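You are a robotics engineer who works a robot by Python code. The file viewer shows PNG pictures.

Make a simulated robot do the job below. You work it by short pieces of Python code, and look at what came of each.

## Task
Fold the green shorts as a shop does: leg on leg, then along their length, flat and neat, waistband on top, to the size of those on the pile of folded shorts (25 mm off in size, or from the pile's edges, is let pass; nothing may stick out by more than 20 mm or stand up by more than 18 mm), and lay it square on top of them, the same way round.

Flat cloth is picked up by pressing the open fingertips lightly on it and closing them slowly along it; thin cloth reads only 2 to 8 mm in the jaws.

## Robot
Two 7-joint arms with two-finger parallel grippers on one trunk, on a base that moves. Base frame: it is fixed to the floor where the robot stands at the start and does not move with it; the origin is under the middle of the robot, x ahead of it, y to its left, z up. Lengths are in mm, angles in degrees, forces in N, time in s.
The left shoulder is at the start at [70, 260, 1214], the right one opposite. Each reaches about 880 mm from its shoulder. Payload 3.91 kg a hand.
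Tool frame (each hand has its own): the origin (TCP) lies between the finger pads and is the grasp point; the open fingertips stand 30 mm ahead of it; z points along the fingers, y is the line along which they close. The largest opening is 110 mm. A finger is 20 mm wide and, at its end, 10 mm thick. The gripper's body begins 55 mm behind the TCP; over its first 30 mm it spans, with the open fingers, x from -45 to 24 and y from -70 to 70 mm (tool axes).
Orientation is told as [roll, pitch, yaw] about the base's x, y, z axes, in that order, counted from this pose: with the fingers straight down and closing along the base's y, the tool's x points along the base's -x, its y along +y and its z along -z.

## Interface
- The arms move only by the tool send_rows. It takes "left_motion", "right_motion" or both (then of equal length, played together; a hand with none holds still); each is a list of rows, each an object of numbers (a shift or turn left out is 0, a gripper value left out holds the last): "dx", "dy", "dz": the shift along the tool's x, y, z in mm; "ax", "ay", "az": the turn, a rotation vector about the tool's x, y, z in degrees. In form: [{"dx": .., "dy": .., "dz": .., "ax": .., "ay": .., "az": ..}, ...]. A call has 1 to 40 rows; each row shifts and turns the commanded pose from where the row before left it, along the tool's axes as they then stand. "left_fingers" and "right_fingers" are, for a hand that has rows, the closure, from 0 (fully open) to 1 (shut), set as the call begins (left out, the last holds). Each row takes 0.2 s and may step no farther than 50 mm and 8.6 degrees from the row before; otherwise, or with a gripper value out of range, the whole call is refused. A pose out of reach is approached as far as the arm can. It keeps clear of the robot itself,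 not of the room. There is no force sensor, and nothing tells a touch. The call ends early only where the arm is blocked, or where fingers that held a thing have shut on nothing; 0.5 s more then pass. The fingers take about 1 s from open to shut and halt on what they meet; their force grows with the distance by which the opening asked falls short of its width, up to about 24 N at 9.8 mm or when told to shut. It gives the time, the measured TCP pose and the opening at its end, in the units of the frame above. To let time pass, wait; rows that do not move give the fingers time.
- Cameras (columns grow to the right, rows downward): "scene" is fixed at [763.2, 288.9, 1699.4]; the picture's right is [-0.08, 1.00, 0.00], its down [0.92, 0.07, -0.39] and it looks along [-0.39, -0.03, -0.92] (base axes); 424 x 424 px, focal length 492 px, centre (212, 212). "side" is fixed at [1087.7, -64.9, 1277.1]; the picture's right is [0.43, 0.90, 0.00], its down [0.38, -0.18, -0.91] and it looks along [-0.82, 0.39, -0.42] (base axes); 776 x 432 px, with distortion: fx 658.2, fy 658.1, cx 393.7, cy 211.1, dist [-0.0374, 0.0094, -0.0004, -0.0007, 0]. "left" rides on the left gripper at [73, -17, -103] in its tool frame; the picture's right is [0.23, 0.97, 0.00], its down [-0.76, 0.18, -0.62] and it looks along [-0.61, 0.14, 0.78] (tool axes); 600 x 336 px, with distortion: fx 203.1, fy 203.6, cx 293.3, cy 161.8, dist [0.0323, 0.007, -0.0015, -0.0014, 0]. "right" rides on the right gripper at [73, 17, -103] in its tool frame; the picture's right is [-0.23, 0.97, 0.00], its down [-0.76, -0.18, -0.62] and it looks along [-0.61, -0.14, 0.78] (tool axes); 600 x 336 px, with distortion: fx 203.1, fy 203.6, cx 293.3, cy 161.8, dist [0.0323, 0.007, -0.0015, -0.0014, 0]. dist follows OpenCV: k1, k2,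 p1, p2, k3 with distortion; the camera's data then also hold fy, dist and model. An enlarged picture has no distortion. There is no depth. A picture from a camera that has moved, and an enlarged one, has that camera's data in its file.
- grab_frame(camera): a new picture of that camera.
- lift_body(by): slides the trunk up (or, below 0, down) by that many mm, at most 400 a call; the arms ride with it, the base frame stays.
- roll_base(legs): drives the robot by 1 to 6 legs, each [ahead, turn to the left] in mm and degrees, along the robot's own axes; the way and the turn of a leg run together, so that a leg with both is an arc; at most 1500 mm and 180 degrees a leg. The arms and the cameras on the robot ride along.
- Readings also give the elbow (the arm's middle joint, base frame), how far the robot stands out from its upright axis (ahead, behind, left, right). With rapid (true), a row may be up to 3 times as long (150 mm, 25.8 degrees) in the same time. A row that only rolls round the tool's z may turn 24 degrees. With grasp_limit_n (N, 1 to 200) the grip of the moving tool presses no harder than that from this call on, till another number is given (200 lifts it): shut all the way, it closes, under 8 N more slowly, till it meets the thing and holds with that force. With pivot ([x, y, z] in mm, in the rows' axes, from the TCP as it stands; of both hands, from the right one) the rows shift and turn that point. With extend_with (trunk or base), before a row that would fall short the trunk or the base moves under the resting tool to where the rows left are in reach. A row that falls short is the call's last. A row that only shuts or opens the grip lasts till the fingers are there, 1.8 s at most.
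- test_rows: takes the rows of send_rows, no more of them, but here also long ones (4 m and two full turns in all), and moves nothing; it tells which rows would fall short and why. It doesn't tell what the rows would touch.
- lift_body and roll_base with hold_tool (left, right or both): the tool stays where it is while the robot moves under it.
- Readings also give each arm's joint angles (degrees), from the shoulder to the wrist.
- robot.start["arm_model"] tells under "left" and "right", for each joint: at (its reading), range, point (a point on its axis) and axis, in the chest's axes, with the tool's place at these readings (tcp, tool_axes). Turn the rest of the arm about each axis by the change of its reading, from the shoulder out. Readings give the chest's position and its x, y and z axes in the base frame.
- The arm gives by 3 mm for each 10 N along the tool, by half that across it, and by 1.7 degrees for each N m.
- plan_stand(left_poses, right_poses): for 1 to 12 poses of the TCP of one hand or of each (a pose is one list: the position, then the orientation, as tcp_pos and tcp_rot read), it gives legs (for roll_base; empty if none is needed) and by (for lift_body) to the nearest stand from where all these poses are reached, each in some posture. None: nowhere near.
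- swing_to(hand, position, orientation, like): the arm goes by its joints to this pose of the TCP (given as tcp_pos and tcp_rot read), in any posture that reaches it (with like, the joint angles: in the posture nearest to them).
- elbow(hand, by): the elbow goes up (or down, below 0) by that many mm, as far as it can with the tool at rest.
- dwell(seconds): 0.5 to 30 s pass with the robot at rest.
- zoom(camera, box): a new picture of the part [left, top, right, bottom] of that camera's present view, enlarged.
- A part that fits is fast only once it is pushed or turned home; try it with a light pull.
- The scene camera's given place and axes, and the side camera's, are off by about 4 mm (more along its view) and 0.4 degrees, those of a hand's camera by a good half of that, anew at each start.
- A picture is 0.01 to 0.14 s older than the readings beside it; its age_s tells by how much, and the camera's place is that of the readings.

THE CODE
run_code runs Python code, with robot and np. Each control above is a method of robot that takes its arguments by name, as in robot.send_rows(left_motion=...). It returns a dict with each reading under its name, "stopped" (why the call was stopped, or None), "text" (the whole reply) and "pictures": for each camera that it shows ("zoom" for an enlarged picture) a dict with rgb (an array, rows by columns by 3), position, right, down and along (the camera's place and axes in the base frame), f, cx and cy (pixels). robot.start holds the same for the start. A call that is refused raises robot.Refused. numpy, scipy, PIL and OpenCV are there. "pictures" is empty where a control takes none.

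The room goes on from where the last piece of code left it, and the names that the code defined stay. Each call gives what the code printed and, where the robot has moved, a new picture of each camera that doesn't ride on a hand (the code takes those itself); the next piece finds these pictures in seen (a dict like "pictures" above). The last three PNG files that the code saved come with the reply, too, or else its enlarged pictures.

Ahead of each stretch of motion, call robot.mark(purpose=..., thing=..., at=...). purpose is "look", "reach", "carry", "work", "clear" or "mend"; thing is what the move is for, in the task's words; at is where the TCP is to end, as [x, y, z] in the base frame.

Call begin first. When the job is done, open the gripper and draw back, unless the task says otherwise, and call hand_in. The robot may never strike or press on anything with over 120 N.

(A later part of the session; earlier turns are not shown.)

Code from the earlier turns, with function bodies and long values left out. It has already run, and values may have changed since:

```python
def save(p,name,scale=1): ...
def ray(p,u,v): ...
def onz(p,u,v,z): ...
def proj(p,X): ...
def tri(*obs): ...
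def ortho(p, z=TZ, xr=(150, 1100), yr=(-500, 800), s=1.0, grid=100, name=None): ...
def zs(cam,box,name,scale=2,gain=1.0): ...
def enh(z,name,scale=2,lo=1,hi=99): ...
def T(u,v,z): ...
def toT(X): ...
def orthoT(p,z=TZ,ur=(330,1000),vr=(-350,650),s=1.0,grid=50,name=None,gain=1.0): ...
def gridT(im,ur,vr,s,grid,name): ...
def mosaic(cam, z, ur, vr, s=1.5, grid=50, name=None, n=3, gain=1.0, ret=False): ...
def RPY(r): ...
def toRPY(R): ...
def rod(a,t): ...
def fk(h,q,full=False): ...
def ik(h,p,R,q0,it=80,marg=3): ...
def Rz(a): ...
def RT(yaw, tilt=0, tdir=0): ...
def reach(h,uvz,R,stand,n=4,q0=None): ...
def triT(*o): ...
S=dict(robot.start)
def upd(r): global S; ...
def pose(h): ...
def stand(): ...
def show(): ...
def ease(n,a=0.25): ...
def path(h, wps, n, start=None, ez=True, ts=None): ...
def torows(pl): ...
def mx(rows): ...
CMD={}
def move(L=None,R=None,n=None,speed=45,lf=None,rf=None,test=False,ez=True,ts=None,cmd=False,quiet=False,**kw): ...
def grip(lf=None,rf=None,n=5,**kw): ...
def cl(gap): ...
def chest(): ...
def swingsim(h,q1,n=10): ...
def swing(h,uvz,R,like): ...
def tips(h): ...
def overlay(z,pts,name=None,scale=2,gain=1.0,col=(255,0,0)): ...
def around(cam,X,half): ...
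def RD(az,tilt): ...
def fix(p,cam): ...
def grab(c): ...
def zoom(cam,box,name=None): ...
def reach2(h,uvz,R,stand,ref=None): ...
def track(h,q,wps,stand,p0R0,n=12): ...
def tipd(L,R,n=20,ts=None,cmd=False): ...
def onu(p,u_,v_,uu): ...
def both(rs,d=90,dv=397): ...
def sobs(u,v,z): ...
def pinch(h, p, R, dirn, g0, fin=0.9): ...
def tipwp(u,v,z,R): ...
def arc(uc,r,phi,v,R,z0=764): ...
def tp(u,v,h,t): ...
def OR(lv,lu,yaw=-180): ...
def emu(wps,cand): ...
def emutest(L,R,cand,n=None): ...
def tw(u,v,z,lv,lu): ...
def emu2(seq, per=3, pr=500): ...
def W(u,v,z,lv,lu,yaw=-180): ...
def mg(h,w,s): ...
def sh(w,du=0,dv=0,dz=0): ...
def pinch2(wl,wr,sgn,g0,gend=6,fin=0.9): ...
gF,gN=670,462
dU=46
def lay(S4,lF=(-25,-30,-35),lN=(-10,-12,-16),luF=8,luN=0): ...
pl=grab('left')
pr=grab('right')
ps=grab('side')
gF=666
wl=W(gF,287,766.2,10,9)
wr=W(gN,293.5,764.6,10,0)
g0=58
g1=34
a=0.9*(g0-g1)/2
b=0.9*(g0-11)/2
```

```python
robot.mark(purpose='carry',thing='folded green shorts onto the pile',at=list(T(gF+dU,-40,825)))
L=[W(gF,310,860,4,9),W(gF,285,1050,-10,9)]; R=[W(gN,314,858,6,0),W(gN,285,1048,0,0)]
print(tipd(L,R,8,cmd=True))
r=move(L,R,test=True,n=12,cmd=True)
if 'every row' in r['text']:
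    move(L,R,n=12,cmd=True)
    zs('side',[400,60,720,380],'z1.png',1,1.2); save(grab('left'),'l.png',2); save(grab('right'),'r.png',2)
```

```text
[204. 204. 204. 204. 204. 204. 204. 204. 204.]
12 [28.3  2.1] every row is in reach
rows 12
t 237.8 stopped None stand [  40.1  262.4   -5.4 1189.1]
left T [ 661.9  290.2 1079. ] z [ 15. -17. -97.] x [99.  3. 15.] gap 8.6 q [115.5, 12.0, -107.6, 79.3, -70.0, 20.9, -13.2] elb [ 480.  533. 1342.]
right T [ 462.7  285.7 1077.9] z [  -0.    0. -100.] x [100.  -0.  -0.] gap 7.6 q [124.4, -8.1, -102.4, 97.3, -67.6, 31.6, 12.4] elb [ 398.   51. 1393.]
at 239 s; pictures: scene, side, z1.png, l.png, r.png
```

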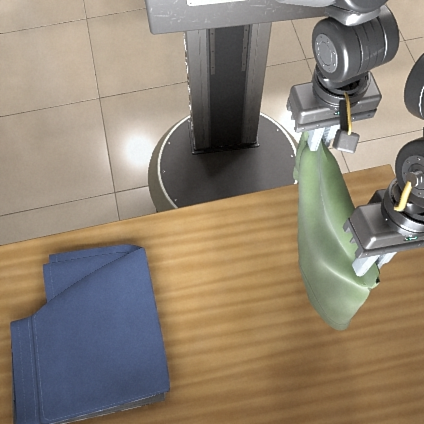

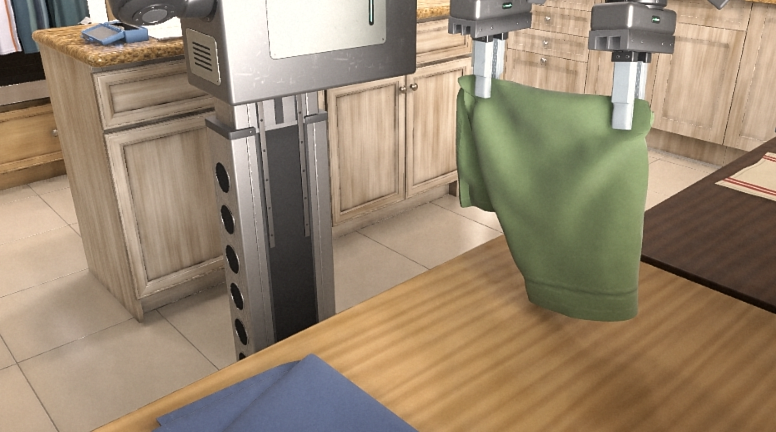

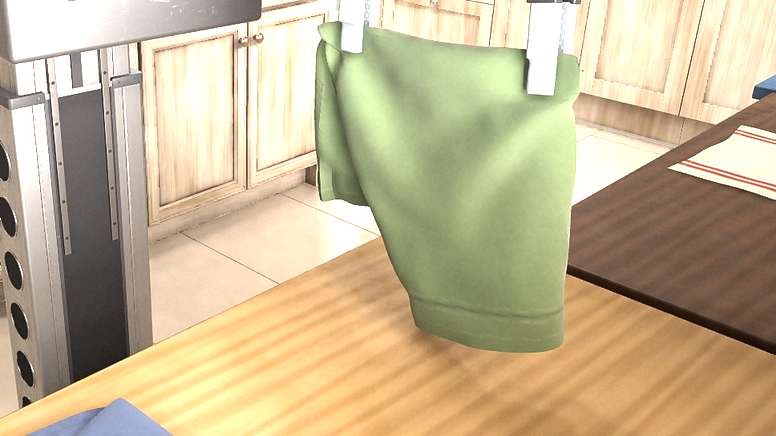

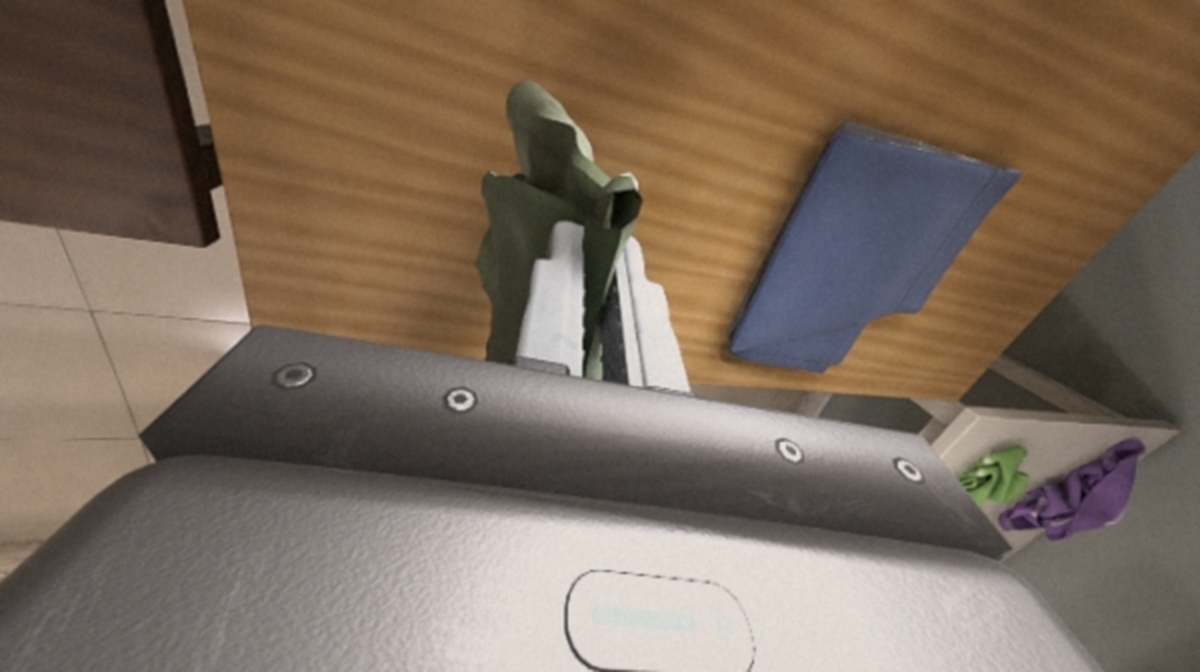

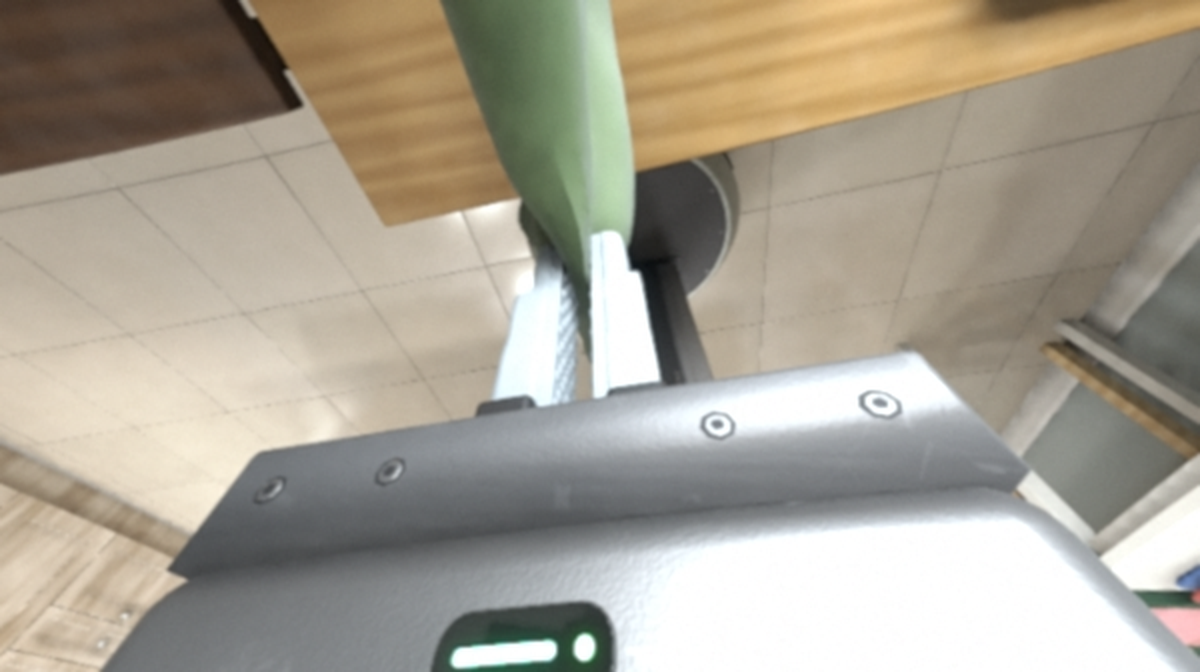

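```python
ps=grab('side'); sc=grab('scene')
zs('scene',[280,110,400,340],'z1.png',2,1.2); zs('side',[440,60,680,330],'z2.png',2,1.1)
print(triT((ps,633,319),(sc,343,329)))
def onv(p,x,y,v):
    o,d=ray(p,x,y); o=toT(o); d=toT(d); return (o+d*(v-o[1])/d[1]).round()
for nm,x,y in [('band far',636,317),('band mid',585,319),('band near',529,303),('hem near',462,207),('hem mid',495,211),('top mid',560,92),('top far',648,101),('top near',462,77),('tipL',622,129),('tipR',483,97)]:
    print(nm,[onv(ps,x,y,v) for v in (270,285,300)])
```

```text
(array([710.9, 302.2, 802.2]), [0.6, 0.6])
band far [array([727., 270., 829.]), array([721., 285., 818.]), array([715., 300., 808.])]
band mid [array([661., 270., 793.]), array([653., 285., 782.]), array([645., 300., 771.])]
band near [array([574., 270., 776.]), array([564., 285., 765.]), array([554., 300., 754.])]
hem near [array([442., 270., 880.]), array([430., 285., 871.]), array([417., 300., 862.])]
hem mid [array([503., 270., 894.]), array([491., 285., 885.]), array([480., 300., 877.])]
top mid [array([ 587.,  270., 1079.]), array([ 577.,  285., 1074.]), array([ 567.,  300., 1070.])]
top far [array([ 697.,  270., 1091.]), array([ 690.,  285., 1086.]), array([ 683.,  300., 1082.])]
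top near [array([ 432.,  270., 1070.]), array([ 419.,  285., 1065.]), array([ 405.,  300., 1060.])]
tipL [array([ 672.,  270., 1053.]), array([ 664.,  285., 1048.]), array([ 657.,  300., 1043.])]
tipR [array([ 470.,  270., 1050.]), array([ 458.,  285., 1044.]), array([ 445.,  300., 1039.])]
at 242 s; pictures: z1.png, z2.png
```

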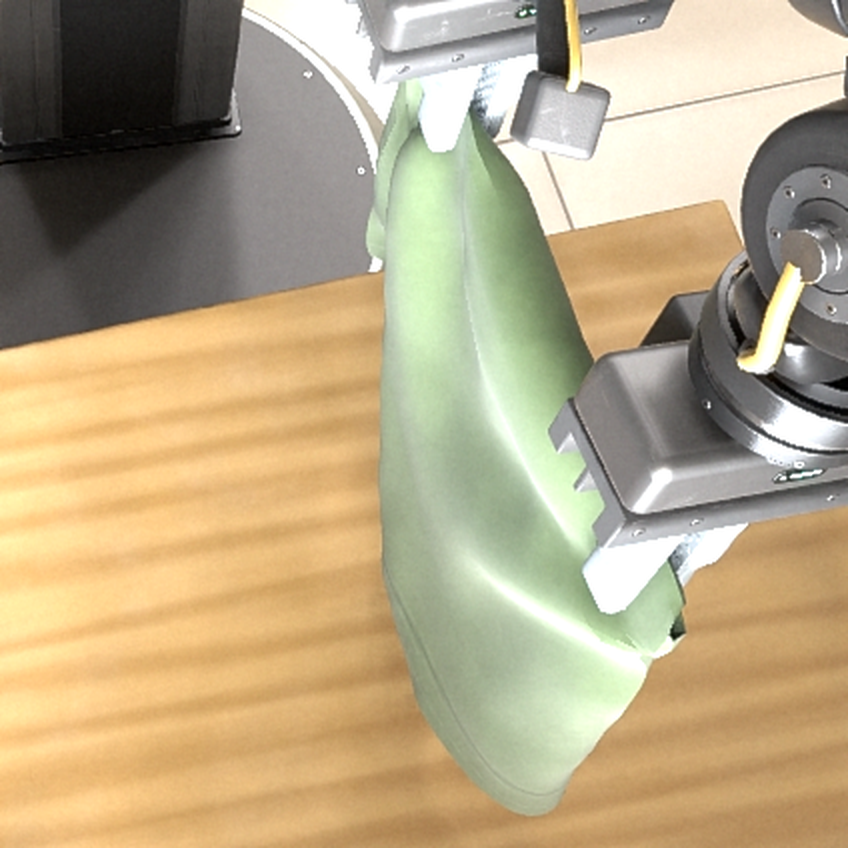

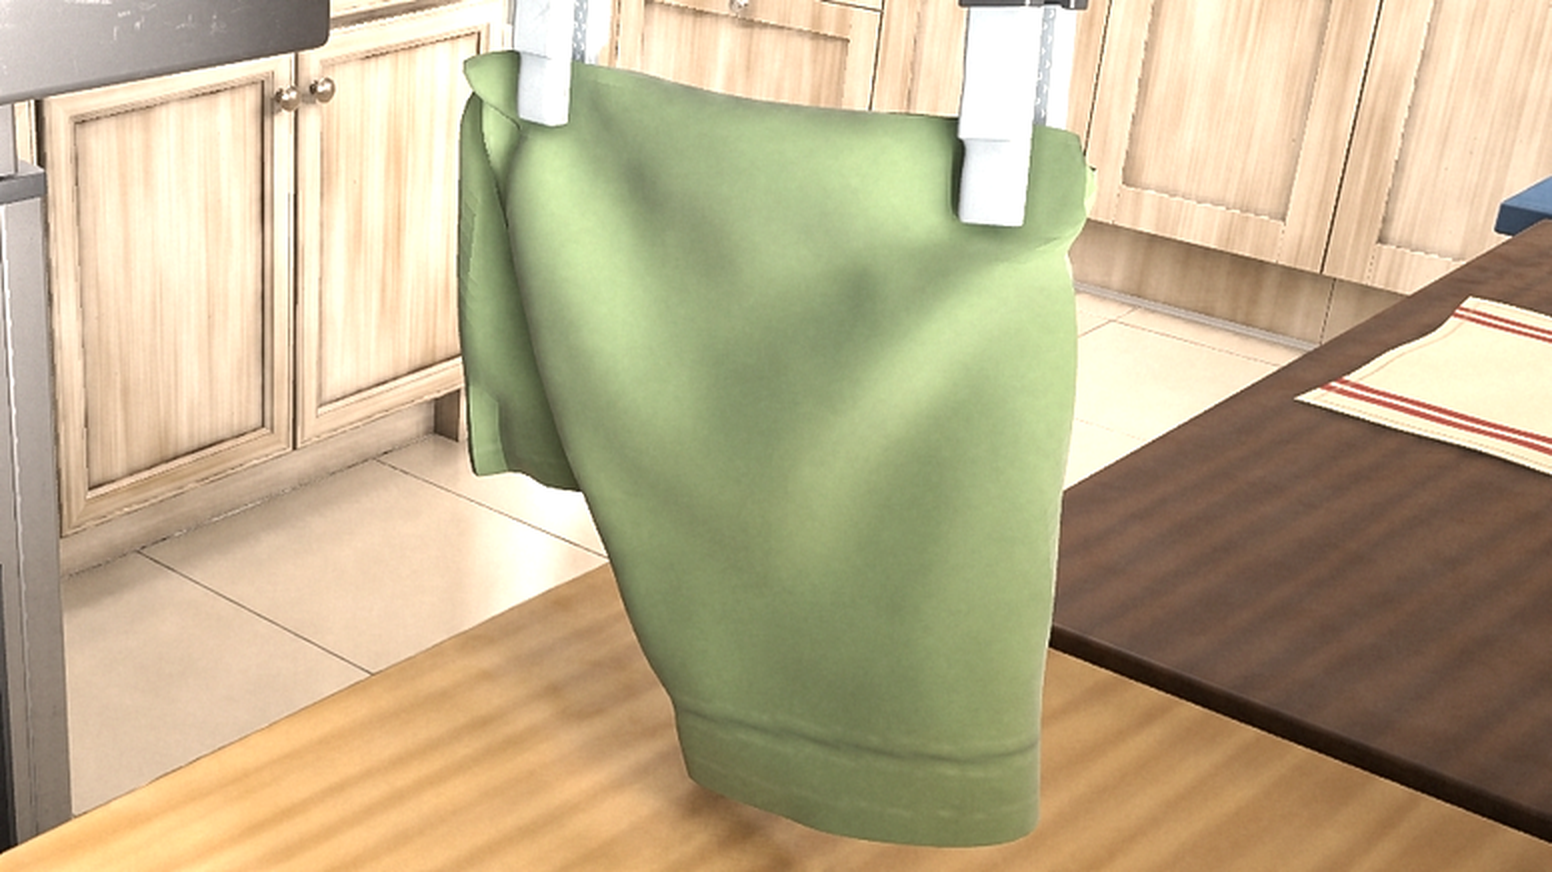

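```python
def lay2(S4):
    F,N=gF+dU,gN+dU
    return [(S4,W(F,-350,1060,-28,9),W(N,-350,1058,-8,0)),
            (S4,W(F,-340,1020,-28,9),W(N,-340,1018,-8,0)),
            (S4,W(F,-240,935,-30,9),W(N,-240,933,-12,0)),
            (S4,W(F,-48,803,-35,9),W(N,-40,800,-20,0)),
            (S4,W(F,0,805,-35,9),W(N,5,803,-14,0))]
for S4 in [(208,144,-35,1190),(214,136,-32,1190),(205,120,-32,1190),(200,110,-30,1190),(205,100,-35,1190),(205,120,-32,1280)]:
    seq=lay2(S4); print(S4); emu2(seq,per=4,pr=300)
    print([(mg('left',l,s),mg('right',r,s)) for s,l,r in [seq[0],seq[1],seq[3],seq[4]]])
print({k:v for k,v in S.items() if 'stand' in k or 'out' in k or 'reach' in k})
```

```text
(208, 144, -35, 1190)
right hand would fall short: row 16, 17, 18, 19, 20 (row 16: joint 2, 5 at its end (1 is at the shoulder); short by 7.0 mm and 1.0 degrees; the last pose is in reach with the trunk moved by -100.0 mm; with extend_with the robot looks for a place from which the rows are in reach)
[((9, -14, -71), (12, 23, -72)), ((13, -10, -70), (13, 23, -71)), ((28, 40, -53), None), ((22, 46, -60), None)]
(214, 136, -32, 1190)
right hand would fall short: row 17, 18, 19, 20 (row 17: joint 2, 5 at its end (1 is at the shoulder); short by 10.0 mm and 0.0 degrees; the last pose is in reach with the trunk moved by -50.0 mm; with extend_with the robot looks for a place from which the rows are in reach)
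[((6, -17, -60), (10, 27, -74)), ((9, -14, -69), (12, 27, -72)), ((29, 37, -54), None), ((23, 43, -60), None)]
(205, 120, -32, 1190)
right hand would fall short: row 16, 17, 18, 19, 20 (row 16: joint 2, 5 at its end (1 is at the shoulder); short by 12.0 mm and 1.0 degrees; the last pose is in reach with the trunk moved by -200.0 mm; with extend_with the robot looks for a place from which the rows are in reach)
[((10, -13, -64), (11, 25, -73)), ((13, -10, -69), (12, 25, -72)), ((28, 40, -53), None), ((22, 46, -59), None)]
(200, 110, -30, 1190)
right hand would fall short: row 16, 17, 18, 19, 20 (row 16: joint 2, 5 at its end (1 is at the shoulder); short by 11.0 mm and 1.0 degrees; the last pose is in reach with the trunk moved by -200.0 mm; with extend_with the robot looks for a place from which the rows are in reach)
[((8, -15, -70), (11, 26, -73)), ((12, -11, -69), (12, 26, -72)), ((29, 40, -53), None), ((24, 45, -59), None)]
(205, 100, -35, 1190)
right hand would fall short: row 16, 17, 18, 19, 20 (row 16: joint 2, 5 at its end (1 is at the shoulder); short by 41.0 mm and 2.0 degrees; the last pose is in reach with the trunk moved by -600.0 mm; with extend_with the robot looks for a place from which the rows are in reach)
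[((19, -4, -65), (13, 20, -71)), ((22, -1, -61), (14, 19, -70)), ((23, 45, -59), None), ((18, 53, -58), None)]
(205, 120, -32, 1280)
right hand would fall short: row 16, 17, 18, 19, 20 (row 16: joint 2, 5 at its end (1 is at the shoulder); short by 11.0 mm and 1.0 degrees; the last pose is in reach with the trunk moved by -250.0 mm; with extend_with the robot looks for a place from which the rows are in reach)
[((11, -12, -67), (13, 26, -71)), ((14, -9, -65), (14, 25, -70)), ((39, 38, -38), None), ((34, 42, -46), None)]
{'stands out': [700.0, 280.0, 390.0, 320.0], "left joints allow a turn about the tool's z of": [180.0, -190.0], "right joints allow a turn about the tool's z of": [160.0, -190.0], 'left hand out of reach, approached as far as the arm can': "row 2 (row 2: the arm can't take that pose from this posture; short by 5.0 mm and 4.0 degrees)"}
at 242 s; pictures: scene, side
```

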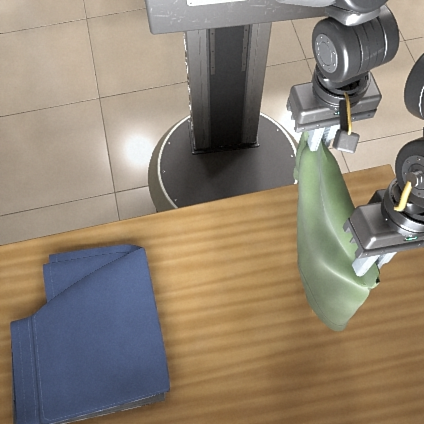

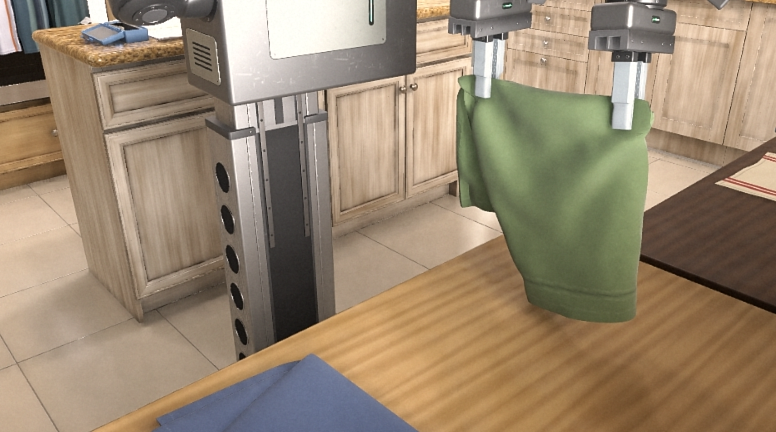

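```python
def lay2(S4):
    F,N=gF+dU,gN+dU
    return [(S4,W(F,-345,1060,-28,9),W(N,-345,1058,-5,0)),
            (S4,W(F,-335,1020,-28,9),W(N,-335,1018,-5,0)),
            (S4,W(F,-240,935,-30,9),W(N,-240,933,-8,0)),
            (S4,W(F,-48,803,-35,9),W(N,-36,800,-12,0)),
            (S4,W(F,0,805,-35,9),W(N,0,803,-7,0))]
for S4 in [(208,144,-35,1190),(205,135,-33,1190),(195,130,-32,1190),(190,120,-31,1190)]:
    seq=lay2(S4); print(S4); emu2(seq,per=4,pr=300)
    print([(mg('left',l,s),mg('right',r,s)) for s,l,r in [seq[0],seq[1],seq[3],seq[4]]])
```

```text
(208, 144, -35, 1190)
every row is in reach
[((11, -12, -65), (12, 24, -72)), ((14, -9, -70), (14, 24, -70)), ((28, 40, -53), (3, -20, -73)), ((22, 46, -60), (2, -21, -72))]
(205, 135, -33, 1190)
every row is in reach
[((9, -14, -64), (12, 26, -72)), ((13, -10, -64), (13, 26, -71)), ((29, 39, -53), (3, -20, -73)), ((23, 45, -59), (2, -21, -72))]
(195, 130, -32, 1190)
every row is in reach
[((8, -15, -63), (12, 26, -72)), ((12, -11, -69), (13, 26, -71)), ((31, 39, -53), (3, -20, -73)), ((25, 45, -59), (2, -21, -72))]
(190, 120, -31, 1190)
every row is in reach
[((9, -14, -63), (12, 26, -72)), ((12, -11, -69), (13, 26, -71)), ((31, 40, -52), (2, -21, -73)), ((25, 45, -59), (2, -21, -72))]
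at 242 s; pictures: scene, side
```

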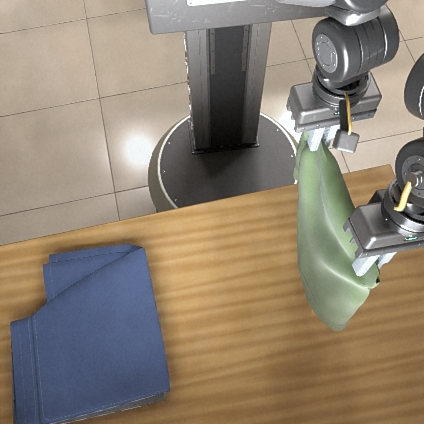

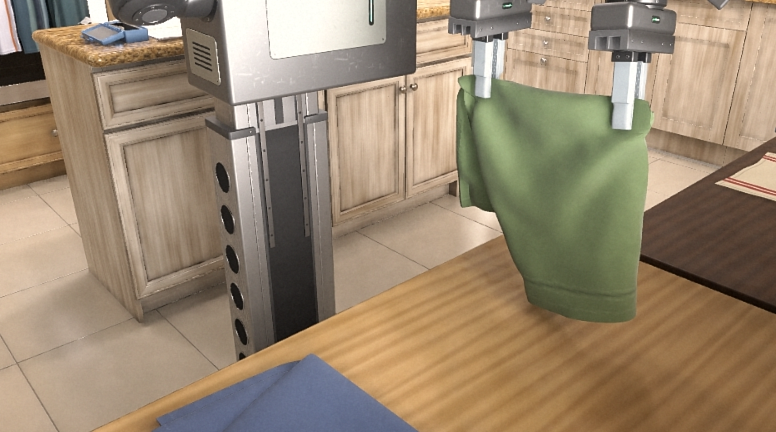

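```python
upd(robot.lift_body(by=40))
r=upd(robot.roll_base(legs=[[0,-29.5],[203,0]])); show(); print(r['stopped'])
save(grab('left'),'l.png',2); save(grab('right'),'r.png',2)
```

```text
t 245.8 stopped None stand [ 206.6  145.4  -34.9 1229.7]
left T [ 767.6 -138.5 1115.6] z [  5. -22. -97.] x [ 88. -46.  15.] gap 8.6 q [115.5, 12.1, -107.9, 79.4, -69.6, 21.0, -13.0] elb [ 723.  165. 1383.]
right T [ 591.4  -45.4 1115.4] z [  -1.    1. -100.] x [ 87. -49.  -1.] gap 7.6 q [124.4, -8.1, -102.6, 97.3, -67.3, 31.6, 12.4] elb [ 416. -215. 1433.]
None
at 247 s; pictures: scene, side, l.png, r.png
```

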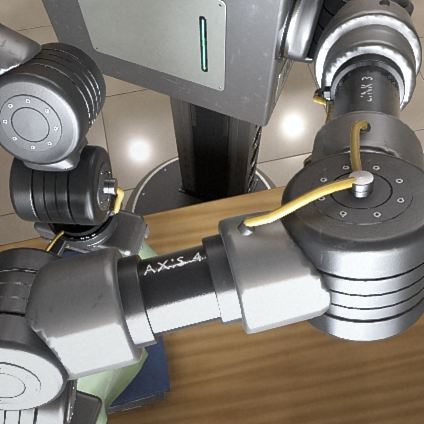

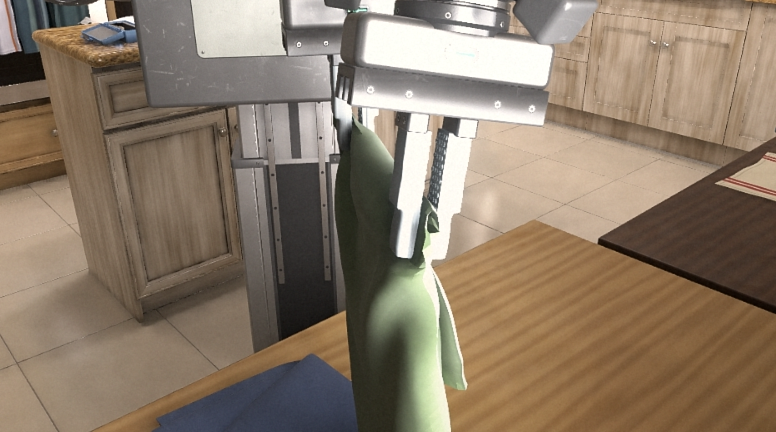

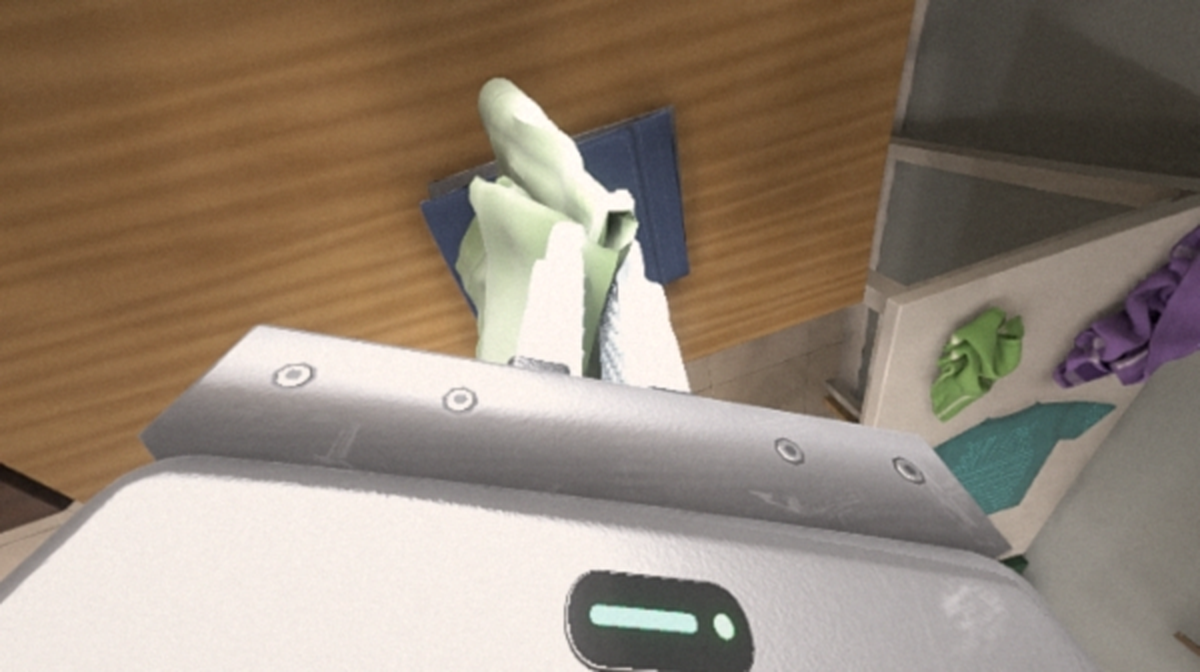

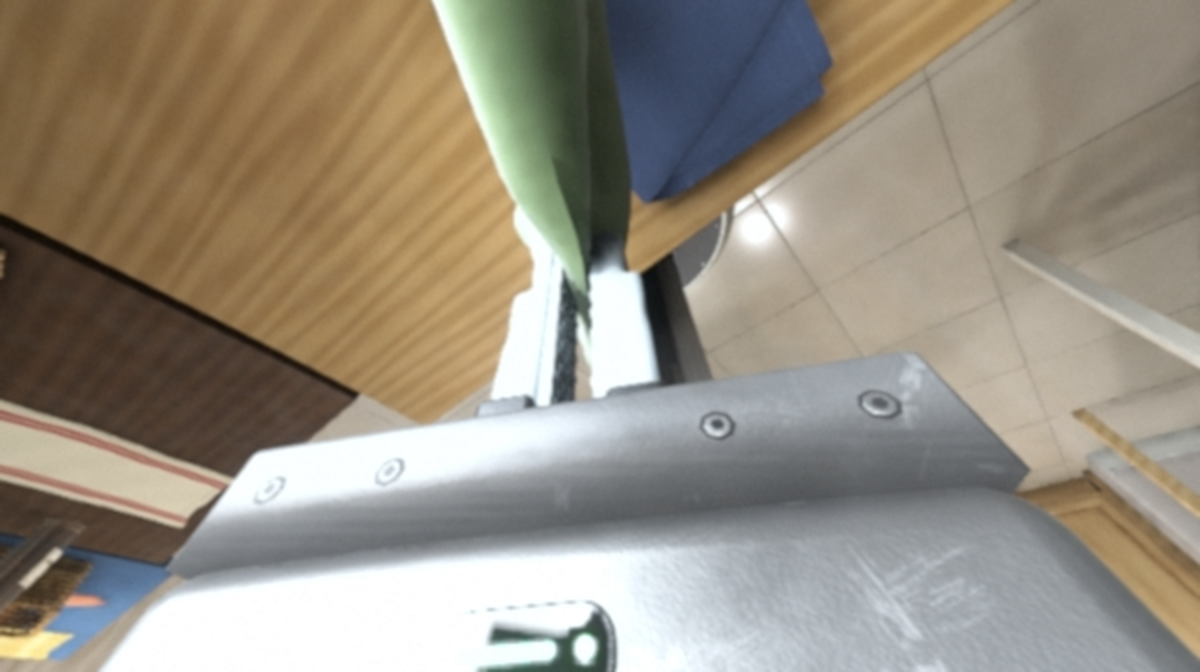

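```python
pl=grab('left'); pr=grab('right')
for p,x,y,z in [(pl,672,107,782),(pl,422,203,783),(pl,689,272,782),(pr,645,201,783),(pr,831,66,775)]: print(toT(onz(p,x/2,y/2,z)).round())
dU=44; F,N=gF+dU,gN+dU
def pairw(cu,cv,z,ang,lF,lN,luF=9,d=204,dz=2):
    e=np.array([np.cos(np.radians(ang)),np.sin(np.radians(ang))])*d/2; Q=Rz(ang)
    return tipwp(cu+e[0],cv+e[1],z+dz,Q@OR(lF,luF)), tipwp(cu-e[0],cv-e[1],z,Q@OR(lN,0))
ws=[pairw(648,-225,1078,-13,-20,-2),pairw((F+N)/2,-345,1062,0,-28,-5)]
L=[w[0] for w in ws]; R=[w[1] for w in ws]
print(tipd(L,R,10))
r=move(L,R,test=True,n=14)
if 'every row' in r['text']:
    move(L,R,n=14)
    save(grab('left'),'l.png',2); save(grab('right'),'r.png',2)
```

```text
[ 744. -297.  782.]
[737. -25. 783.]
[ 552. -290.  782.]
[469. -23. 783.]
[ 450. -222.  775.]
[204. 204. 203. 203. 203. 204. 204. 205. 204. 204. 204.]
14 [26.4  3.1] every row is in reach
rows 14
t 252.5 stopped None stand [ 206.6  145.4  -34.9 1229. ]
left T [ 701.  -328.3 1093.5] z [ 16. -47. -87.] x [99.  8. 14.] gap 8.5 q [105.4, -11.4, -102.0, 51.2, -61.2, 6.7, 15.1] elb [ 643.   32. 1320.]
right T [ 501.4 -339.6 1094.2] z [   1.   -9. -100.] x [100.  -0.   1.] gap 7.6 q [127.4, 24.8, -124.5, 107.5, -67.0, 22.9, -47.4] elb [ 276. -385. 1430.]
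OFF left [-4.3  2.8  3.3]
OFF right [-4.6  2.8  2.3]
at 253 s; pictures: scene, side, l.png, r.png
```

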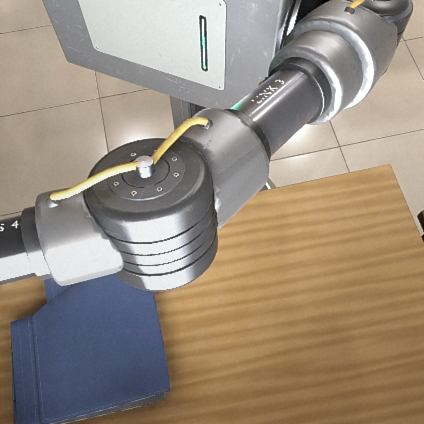

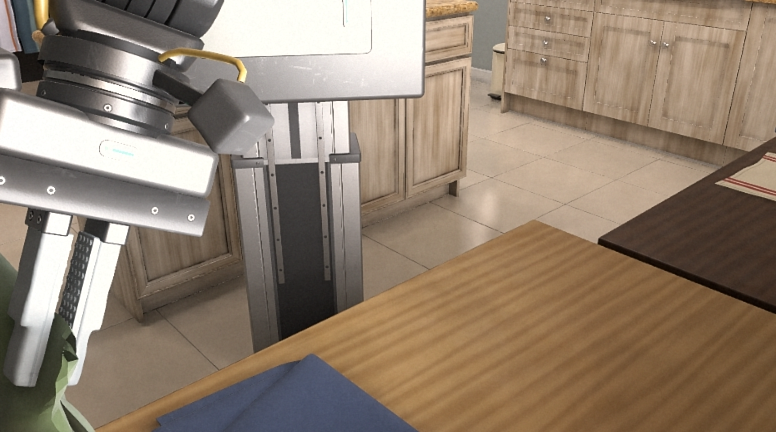

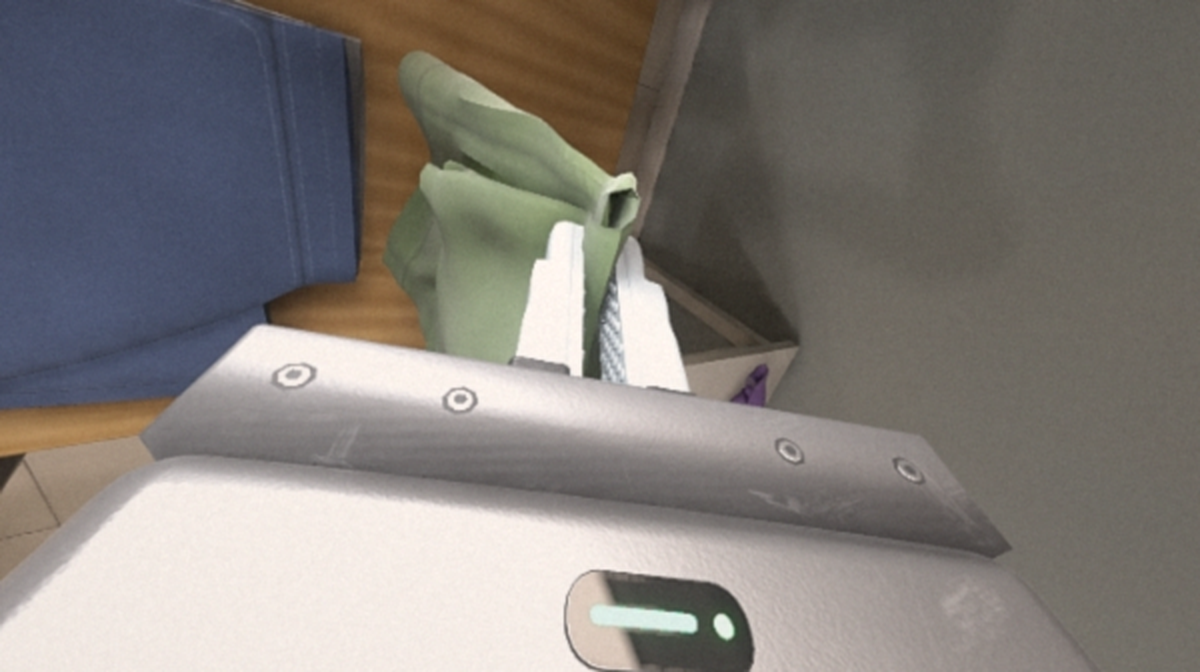

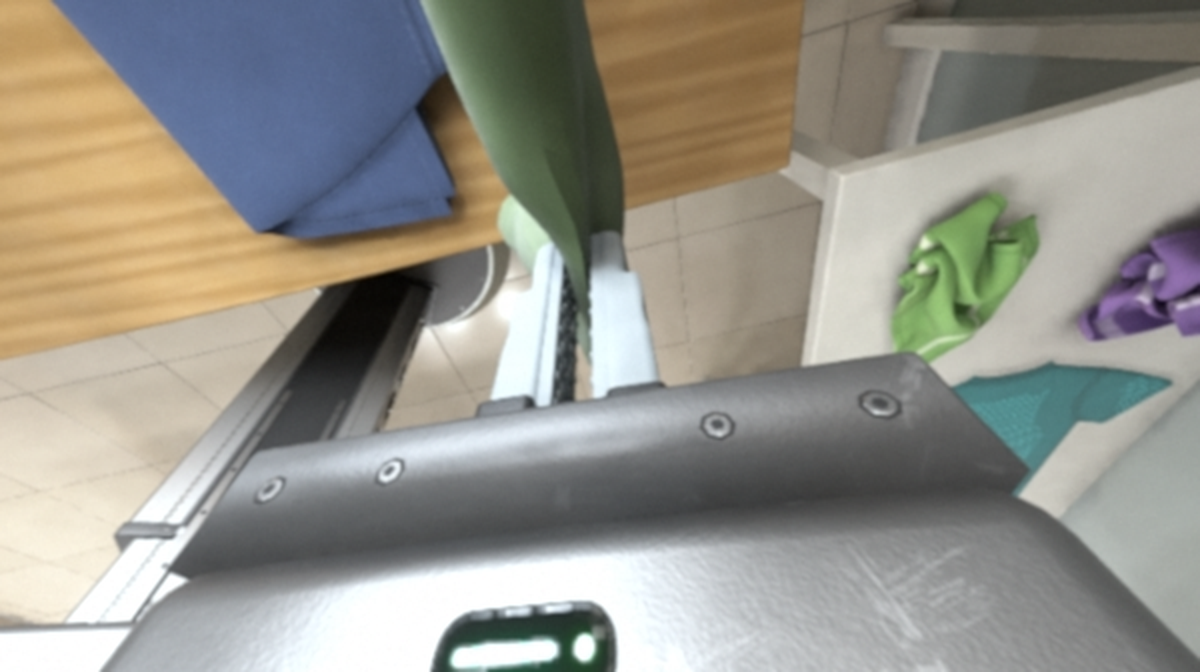

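```python
pl=grab('left'); pr=grab('right')
for nm,p,x,y,z in [('pile far waist',pl,346,40,782),('grey',pl,361,42,770),('pile near waist',pl,356,277,782),('fold near',pr,260,232,783),('hem',pr,455,194,775),('band far',pl,408,58,818),('band near',pl,386,258,812),('hem far',pl,424,168,905)]: print(nm,toT(onz(p,x/2,y/2,z)).round())
zs('left',[150,10,330,190],'z1.png',2,1.0)
print(toT(S['left_tcp_pos']),toT(S['right_tcp_pos']))
```

```text
pile far waist [ 748. -293.  782.]
grey [ 749. -304.  770.]
pile near waist [ 561. -290.  782.]
fold near [469. -22. 783.]
hem [ 455. -219.  775.]
band far [ 748. -327.  818.]
band near [ 593. -311.  812.]
hem far [ 695. -320.  905.]
[ 701.  -328.3 1093.5] [ 501.4 -339.6 1094.2]
at 255 s; pictures: z1.png
```

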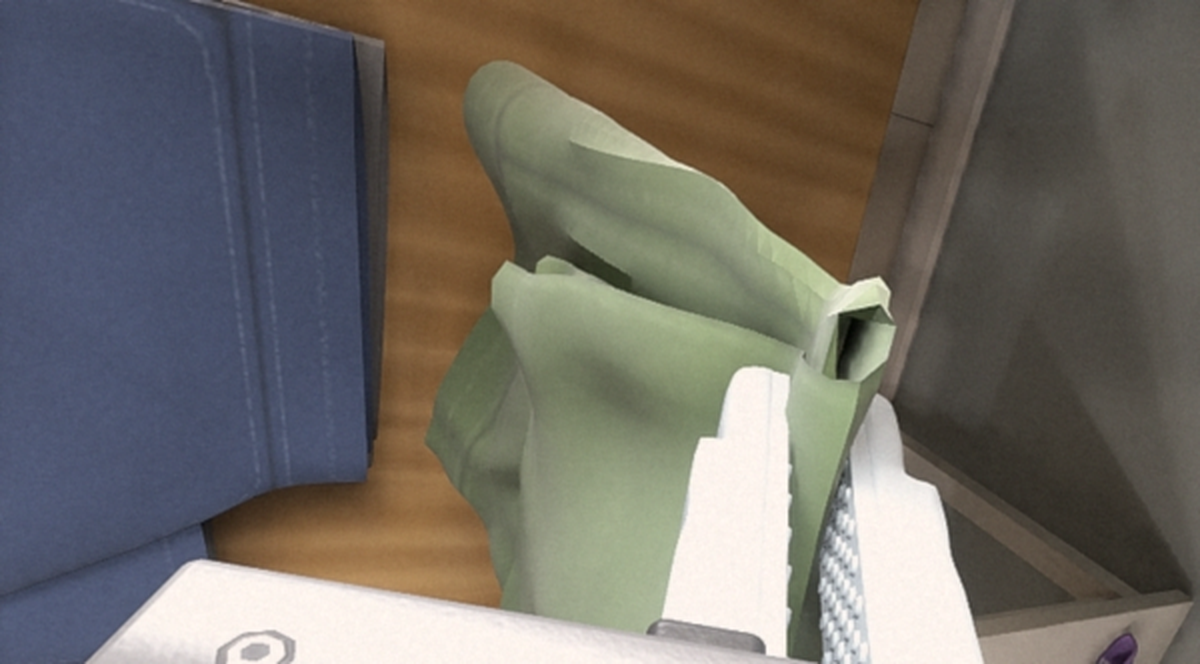

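```python
F,N=709,505
def LW(v,z,lF=-30,lN=-8,dvF=0,dvN=0,du=0): return W(F+du,v+dvF,z+2,lF,9),W(N+du,v+dvN,z,lN,0)
def go(ws,n,**k):
    L=[w[0] for w in ws]; R=[w[1] for w in ws]
    r=move(L,R,test=True,n=n,cmd=k.get('cmd',False))
    if 'every row' in r['text']: move(L,R,n=n,**k); return True
go([LW(-328,1030,-28,-5),LW(-275,1016,-29,-6),LW(-250,975,-30,-8)],10)
save(grab('left'),'l.png',2); save(grab('right'),'r.png',2)
```

```text
10 [19.1  0.7] every row is in reach
rows 10
t 257.9 stopped None stand [ 206.6  145.4  -34.9 1229.2]
left T [ 704.7 -235.  1003.3] z [ 16. -49. -86.] x [99.  8. 14.] gap 8.5 q [97.9, 6.7, -102.5, 84.4, -55.7, -11.3, 24.3] elb [ 729.  116. 1275.]
right T [ 504.8 -245.6 1004.4] z [ -1. -14. -99.] x [100.  -0.  -1.] gap 7.6 q [117.3, 13.3, -122.0, 116.8, -63.8, 9.8, -26.6] elb [ 359. -351. 1386.]
at 259 s; pictures: scene, side, l.png, r.png
```

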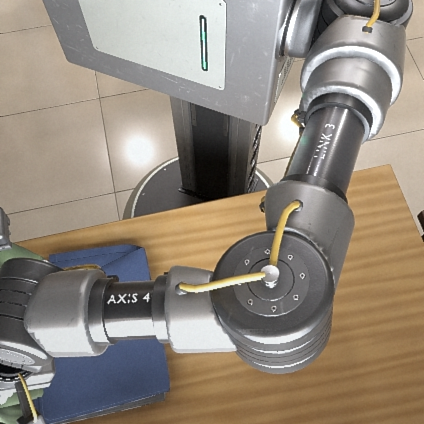

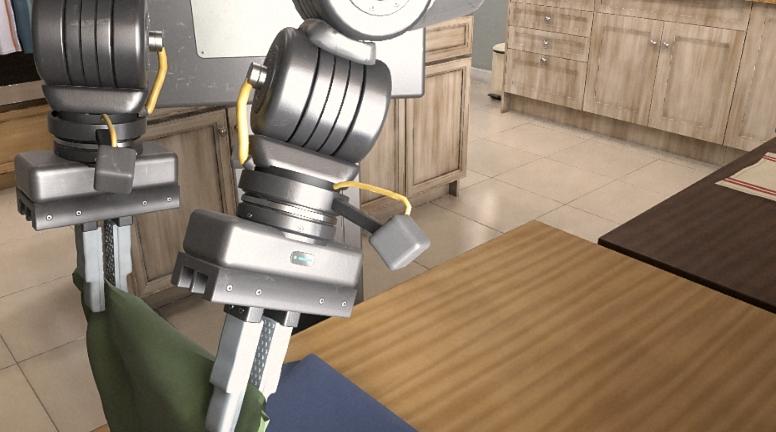

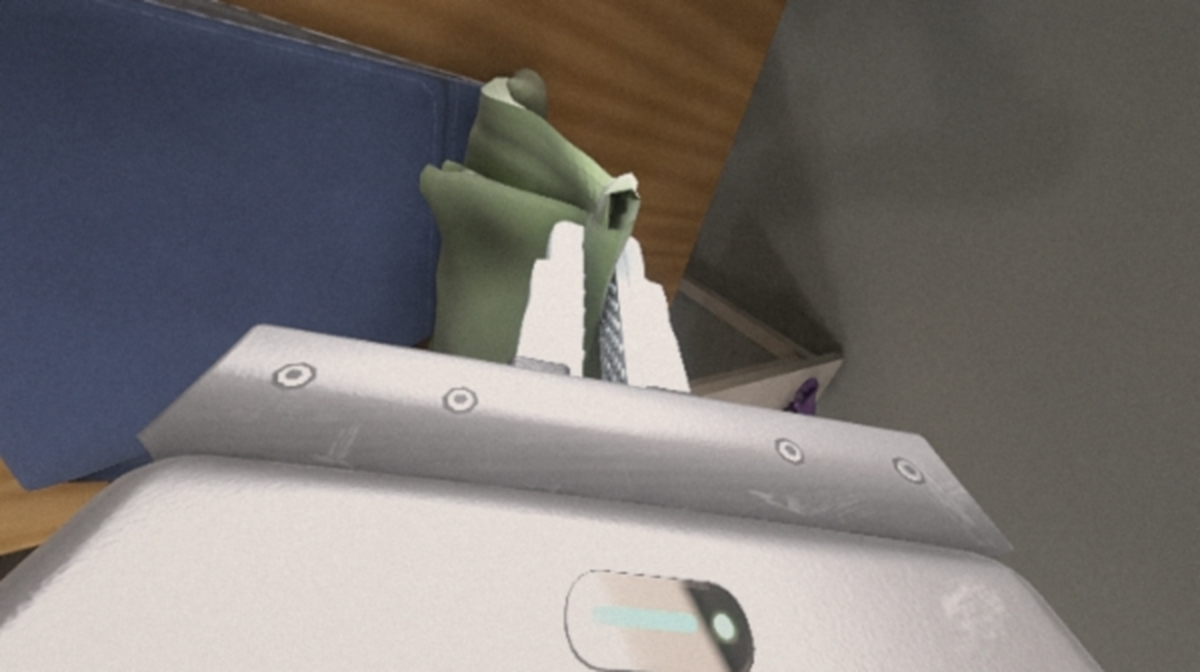

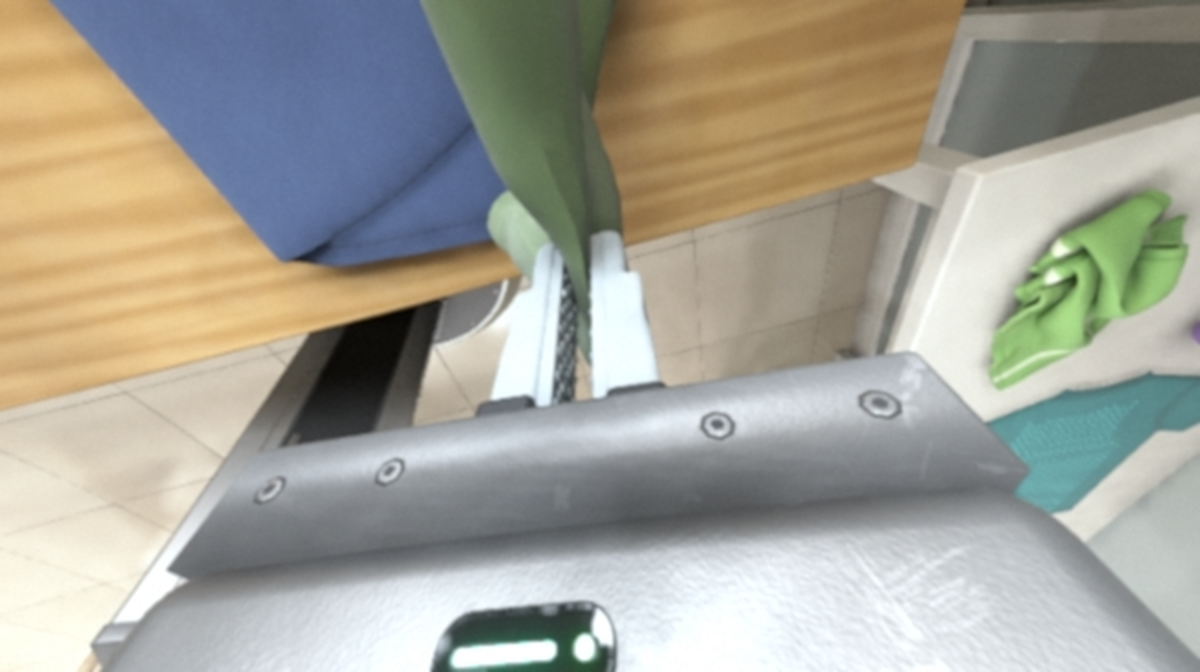

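```python
go([LW(-232,953,-30,-8),LW(-182,931,-31,-9),LW(-135,890,-32,-10)],8,cmd=True)
save(grab('left'),'l.png',2); save(grab('right'),'r.png',2)
```

```text
8 [22.4  0.4] every row is in reach
rows 8
t 260.9 stopped None stand [ 206.6  145.4  -34.9 1229.2]
left T [ 704.9 -118.6  917.8] z [ 16. -52. -84.] x [99.  8. 13.] gap 8.5 q [89.4, 23.5, -107.4, 106.8, -47.1, -27.3, 22.5] elb [ 777.  217. 1216.]
right T [ 503.5 -130.2  919.2] z [ -0. -18. -98.] x [100.   0.  -0.] gap 7.6 q [105.8, -5.0, -120.5, 116.7, -65.0, -0.3, -7.5] elb [ 448. -266. 1316.]
at 261 s; pictures: scene, side, l.png, r.png
```

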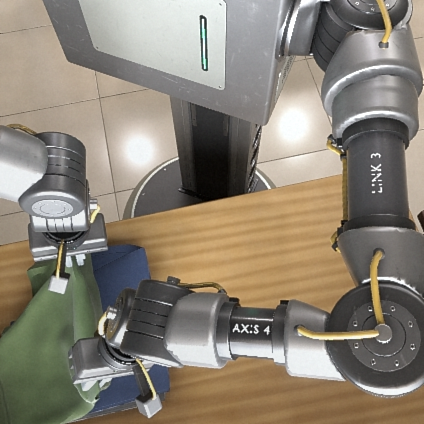

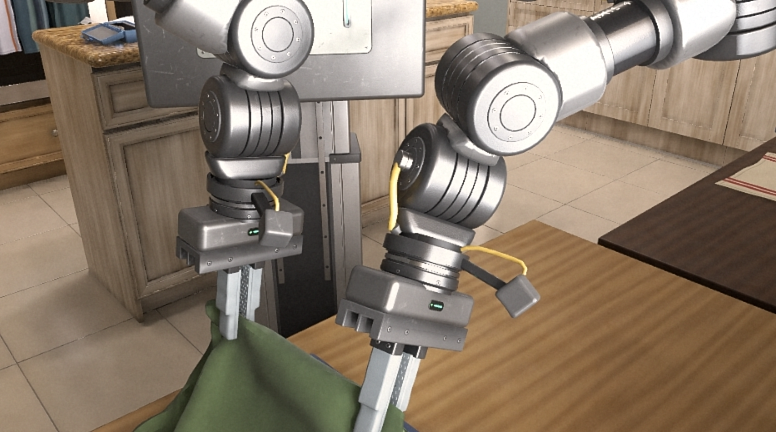

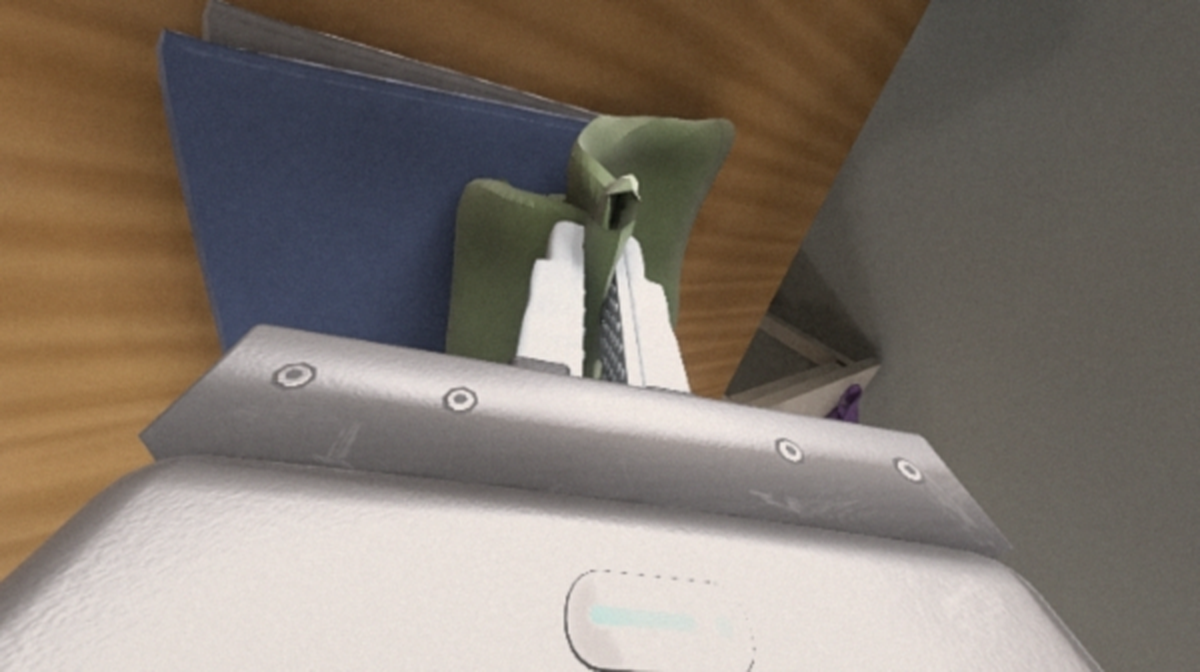

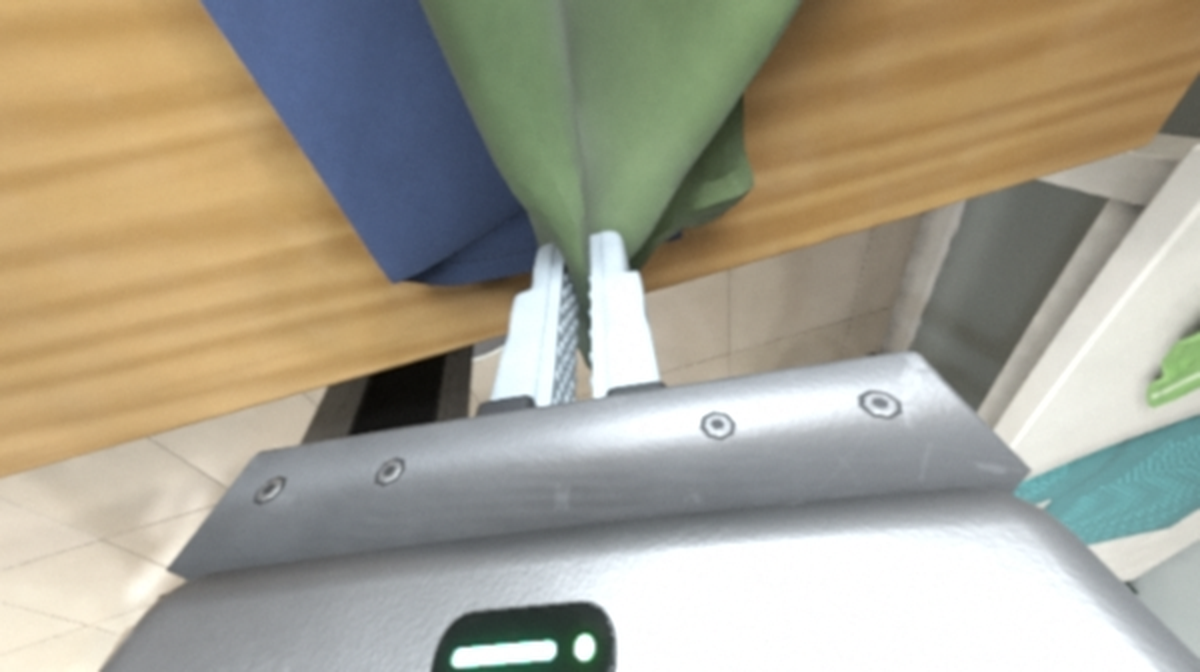

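```python
pl=grab('left'); pr=grab('right')
for nm,p,x,y,zz in [('bulge',pl,455,250,(790,810)),('bulge far',pl,470,185,(790,810)),('band far',pl,732,122,(765,780)),('band mid',pl,682,280,(765,780)),('waist far',pl,592,122,(790,810)),('hem near',pr,752,190,(780,790)),('pile corner',pl,165,33,(783,)),('pile near',pr,393,281,(783,))]: print(nm,[toT(onz(p,x/2,y/2,z)).round() for z in zz])
zs('left',[200,40,400,190],'z1.png',2,1.2); zs('scene',[0,240,184,424],'z2.png',2,1.2); zs('right',[280,20,440,160],'z3.png',2,1.0)
```

```text
bulge [array([ 669., -123.,  790.]), array([ 678., -116.,  810.])]
bulge far [array([ 705., -128.,  790.]), array([ 711., -121.,  810.])]
band far [array([ 766., -350.,  765.]), array([ 766., -331.,  780.])]
band mid [array([ 625., -362.,  765.]), array([ 634., -342.,  780.])]
waist far [array([ 747., -197.,  790.]), array([ 748., -183.,  810.])]
hem near [array([ 456., -257.,  780.]), array([ 461., -252.,  790.])]
pile corner [array([742., -26., 783.])]
pile near [array([467., -21., 783.])]
at 261 s; pictures: z1.png, z2.png, z3.png
```

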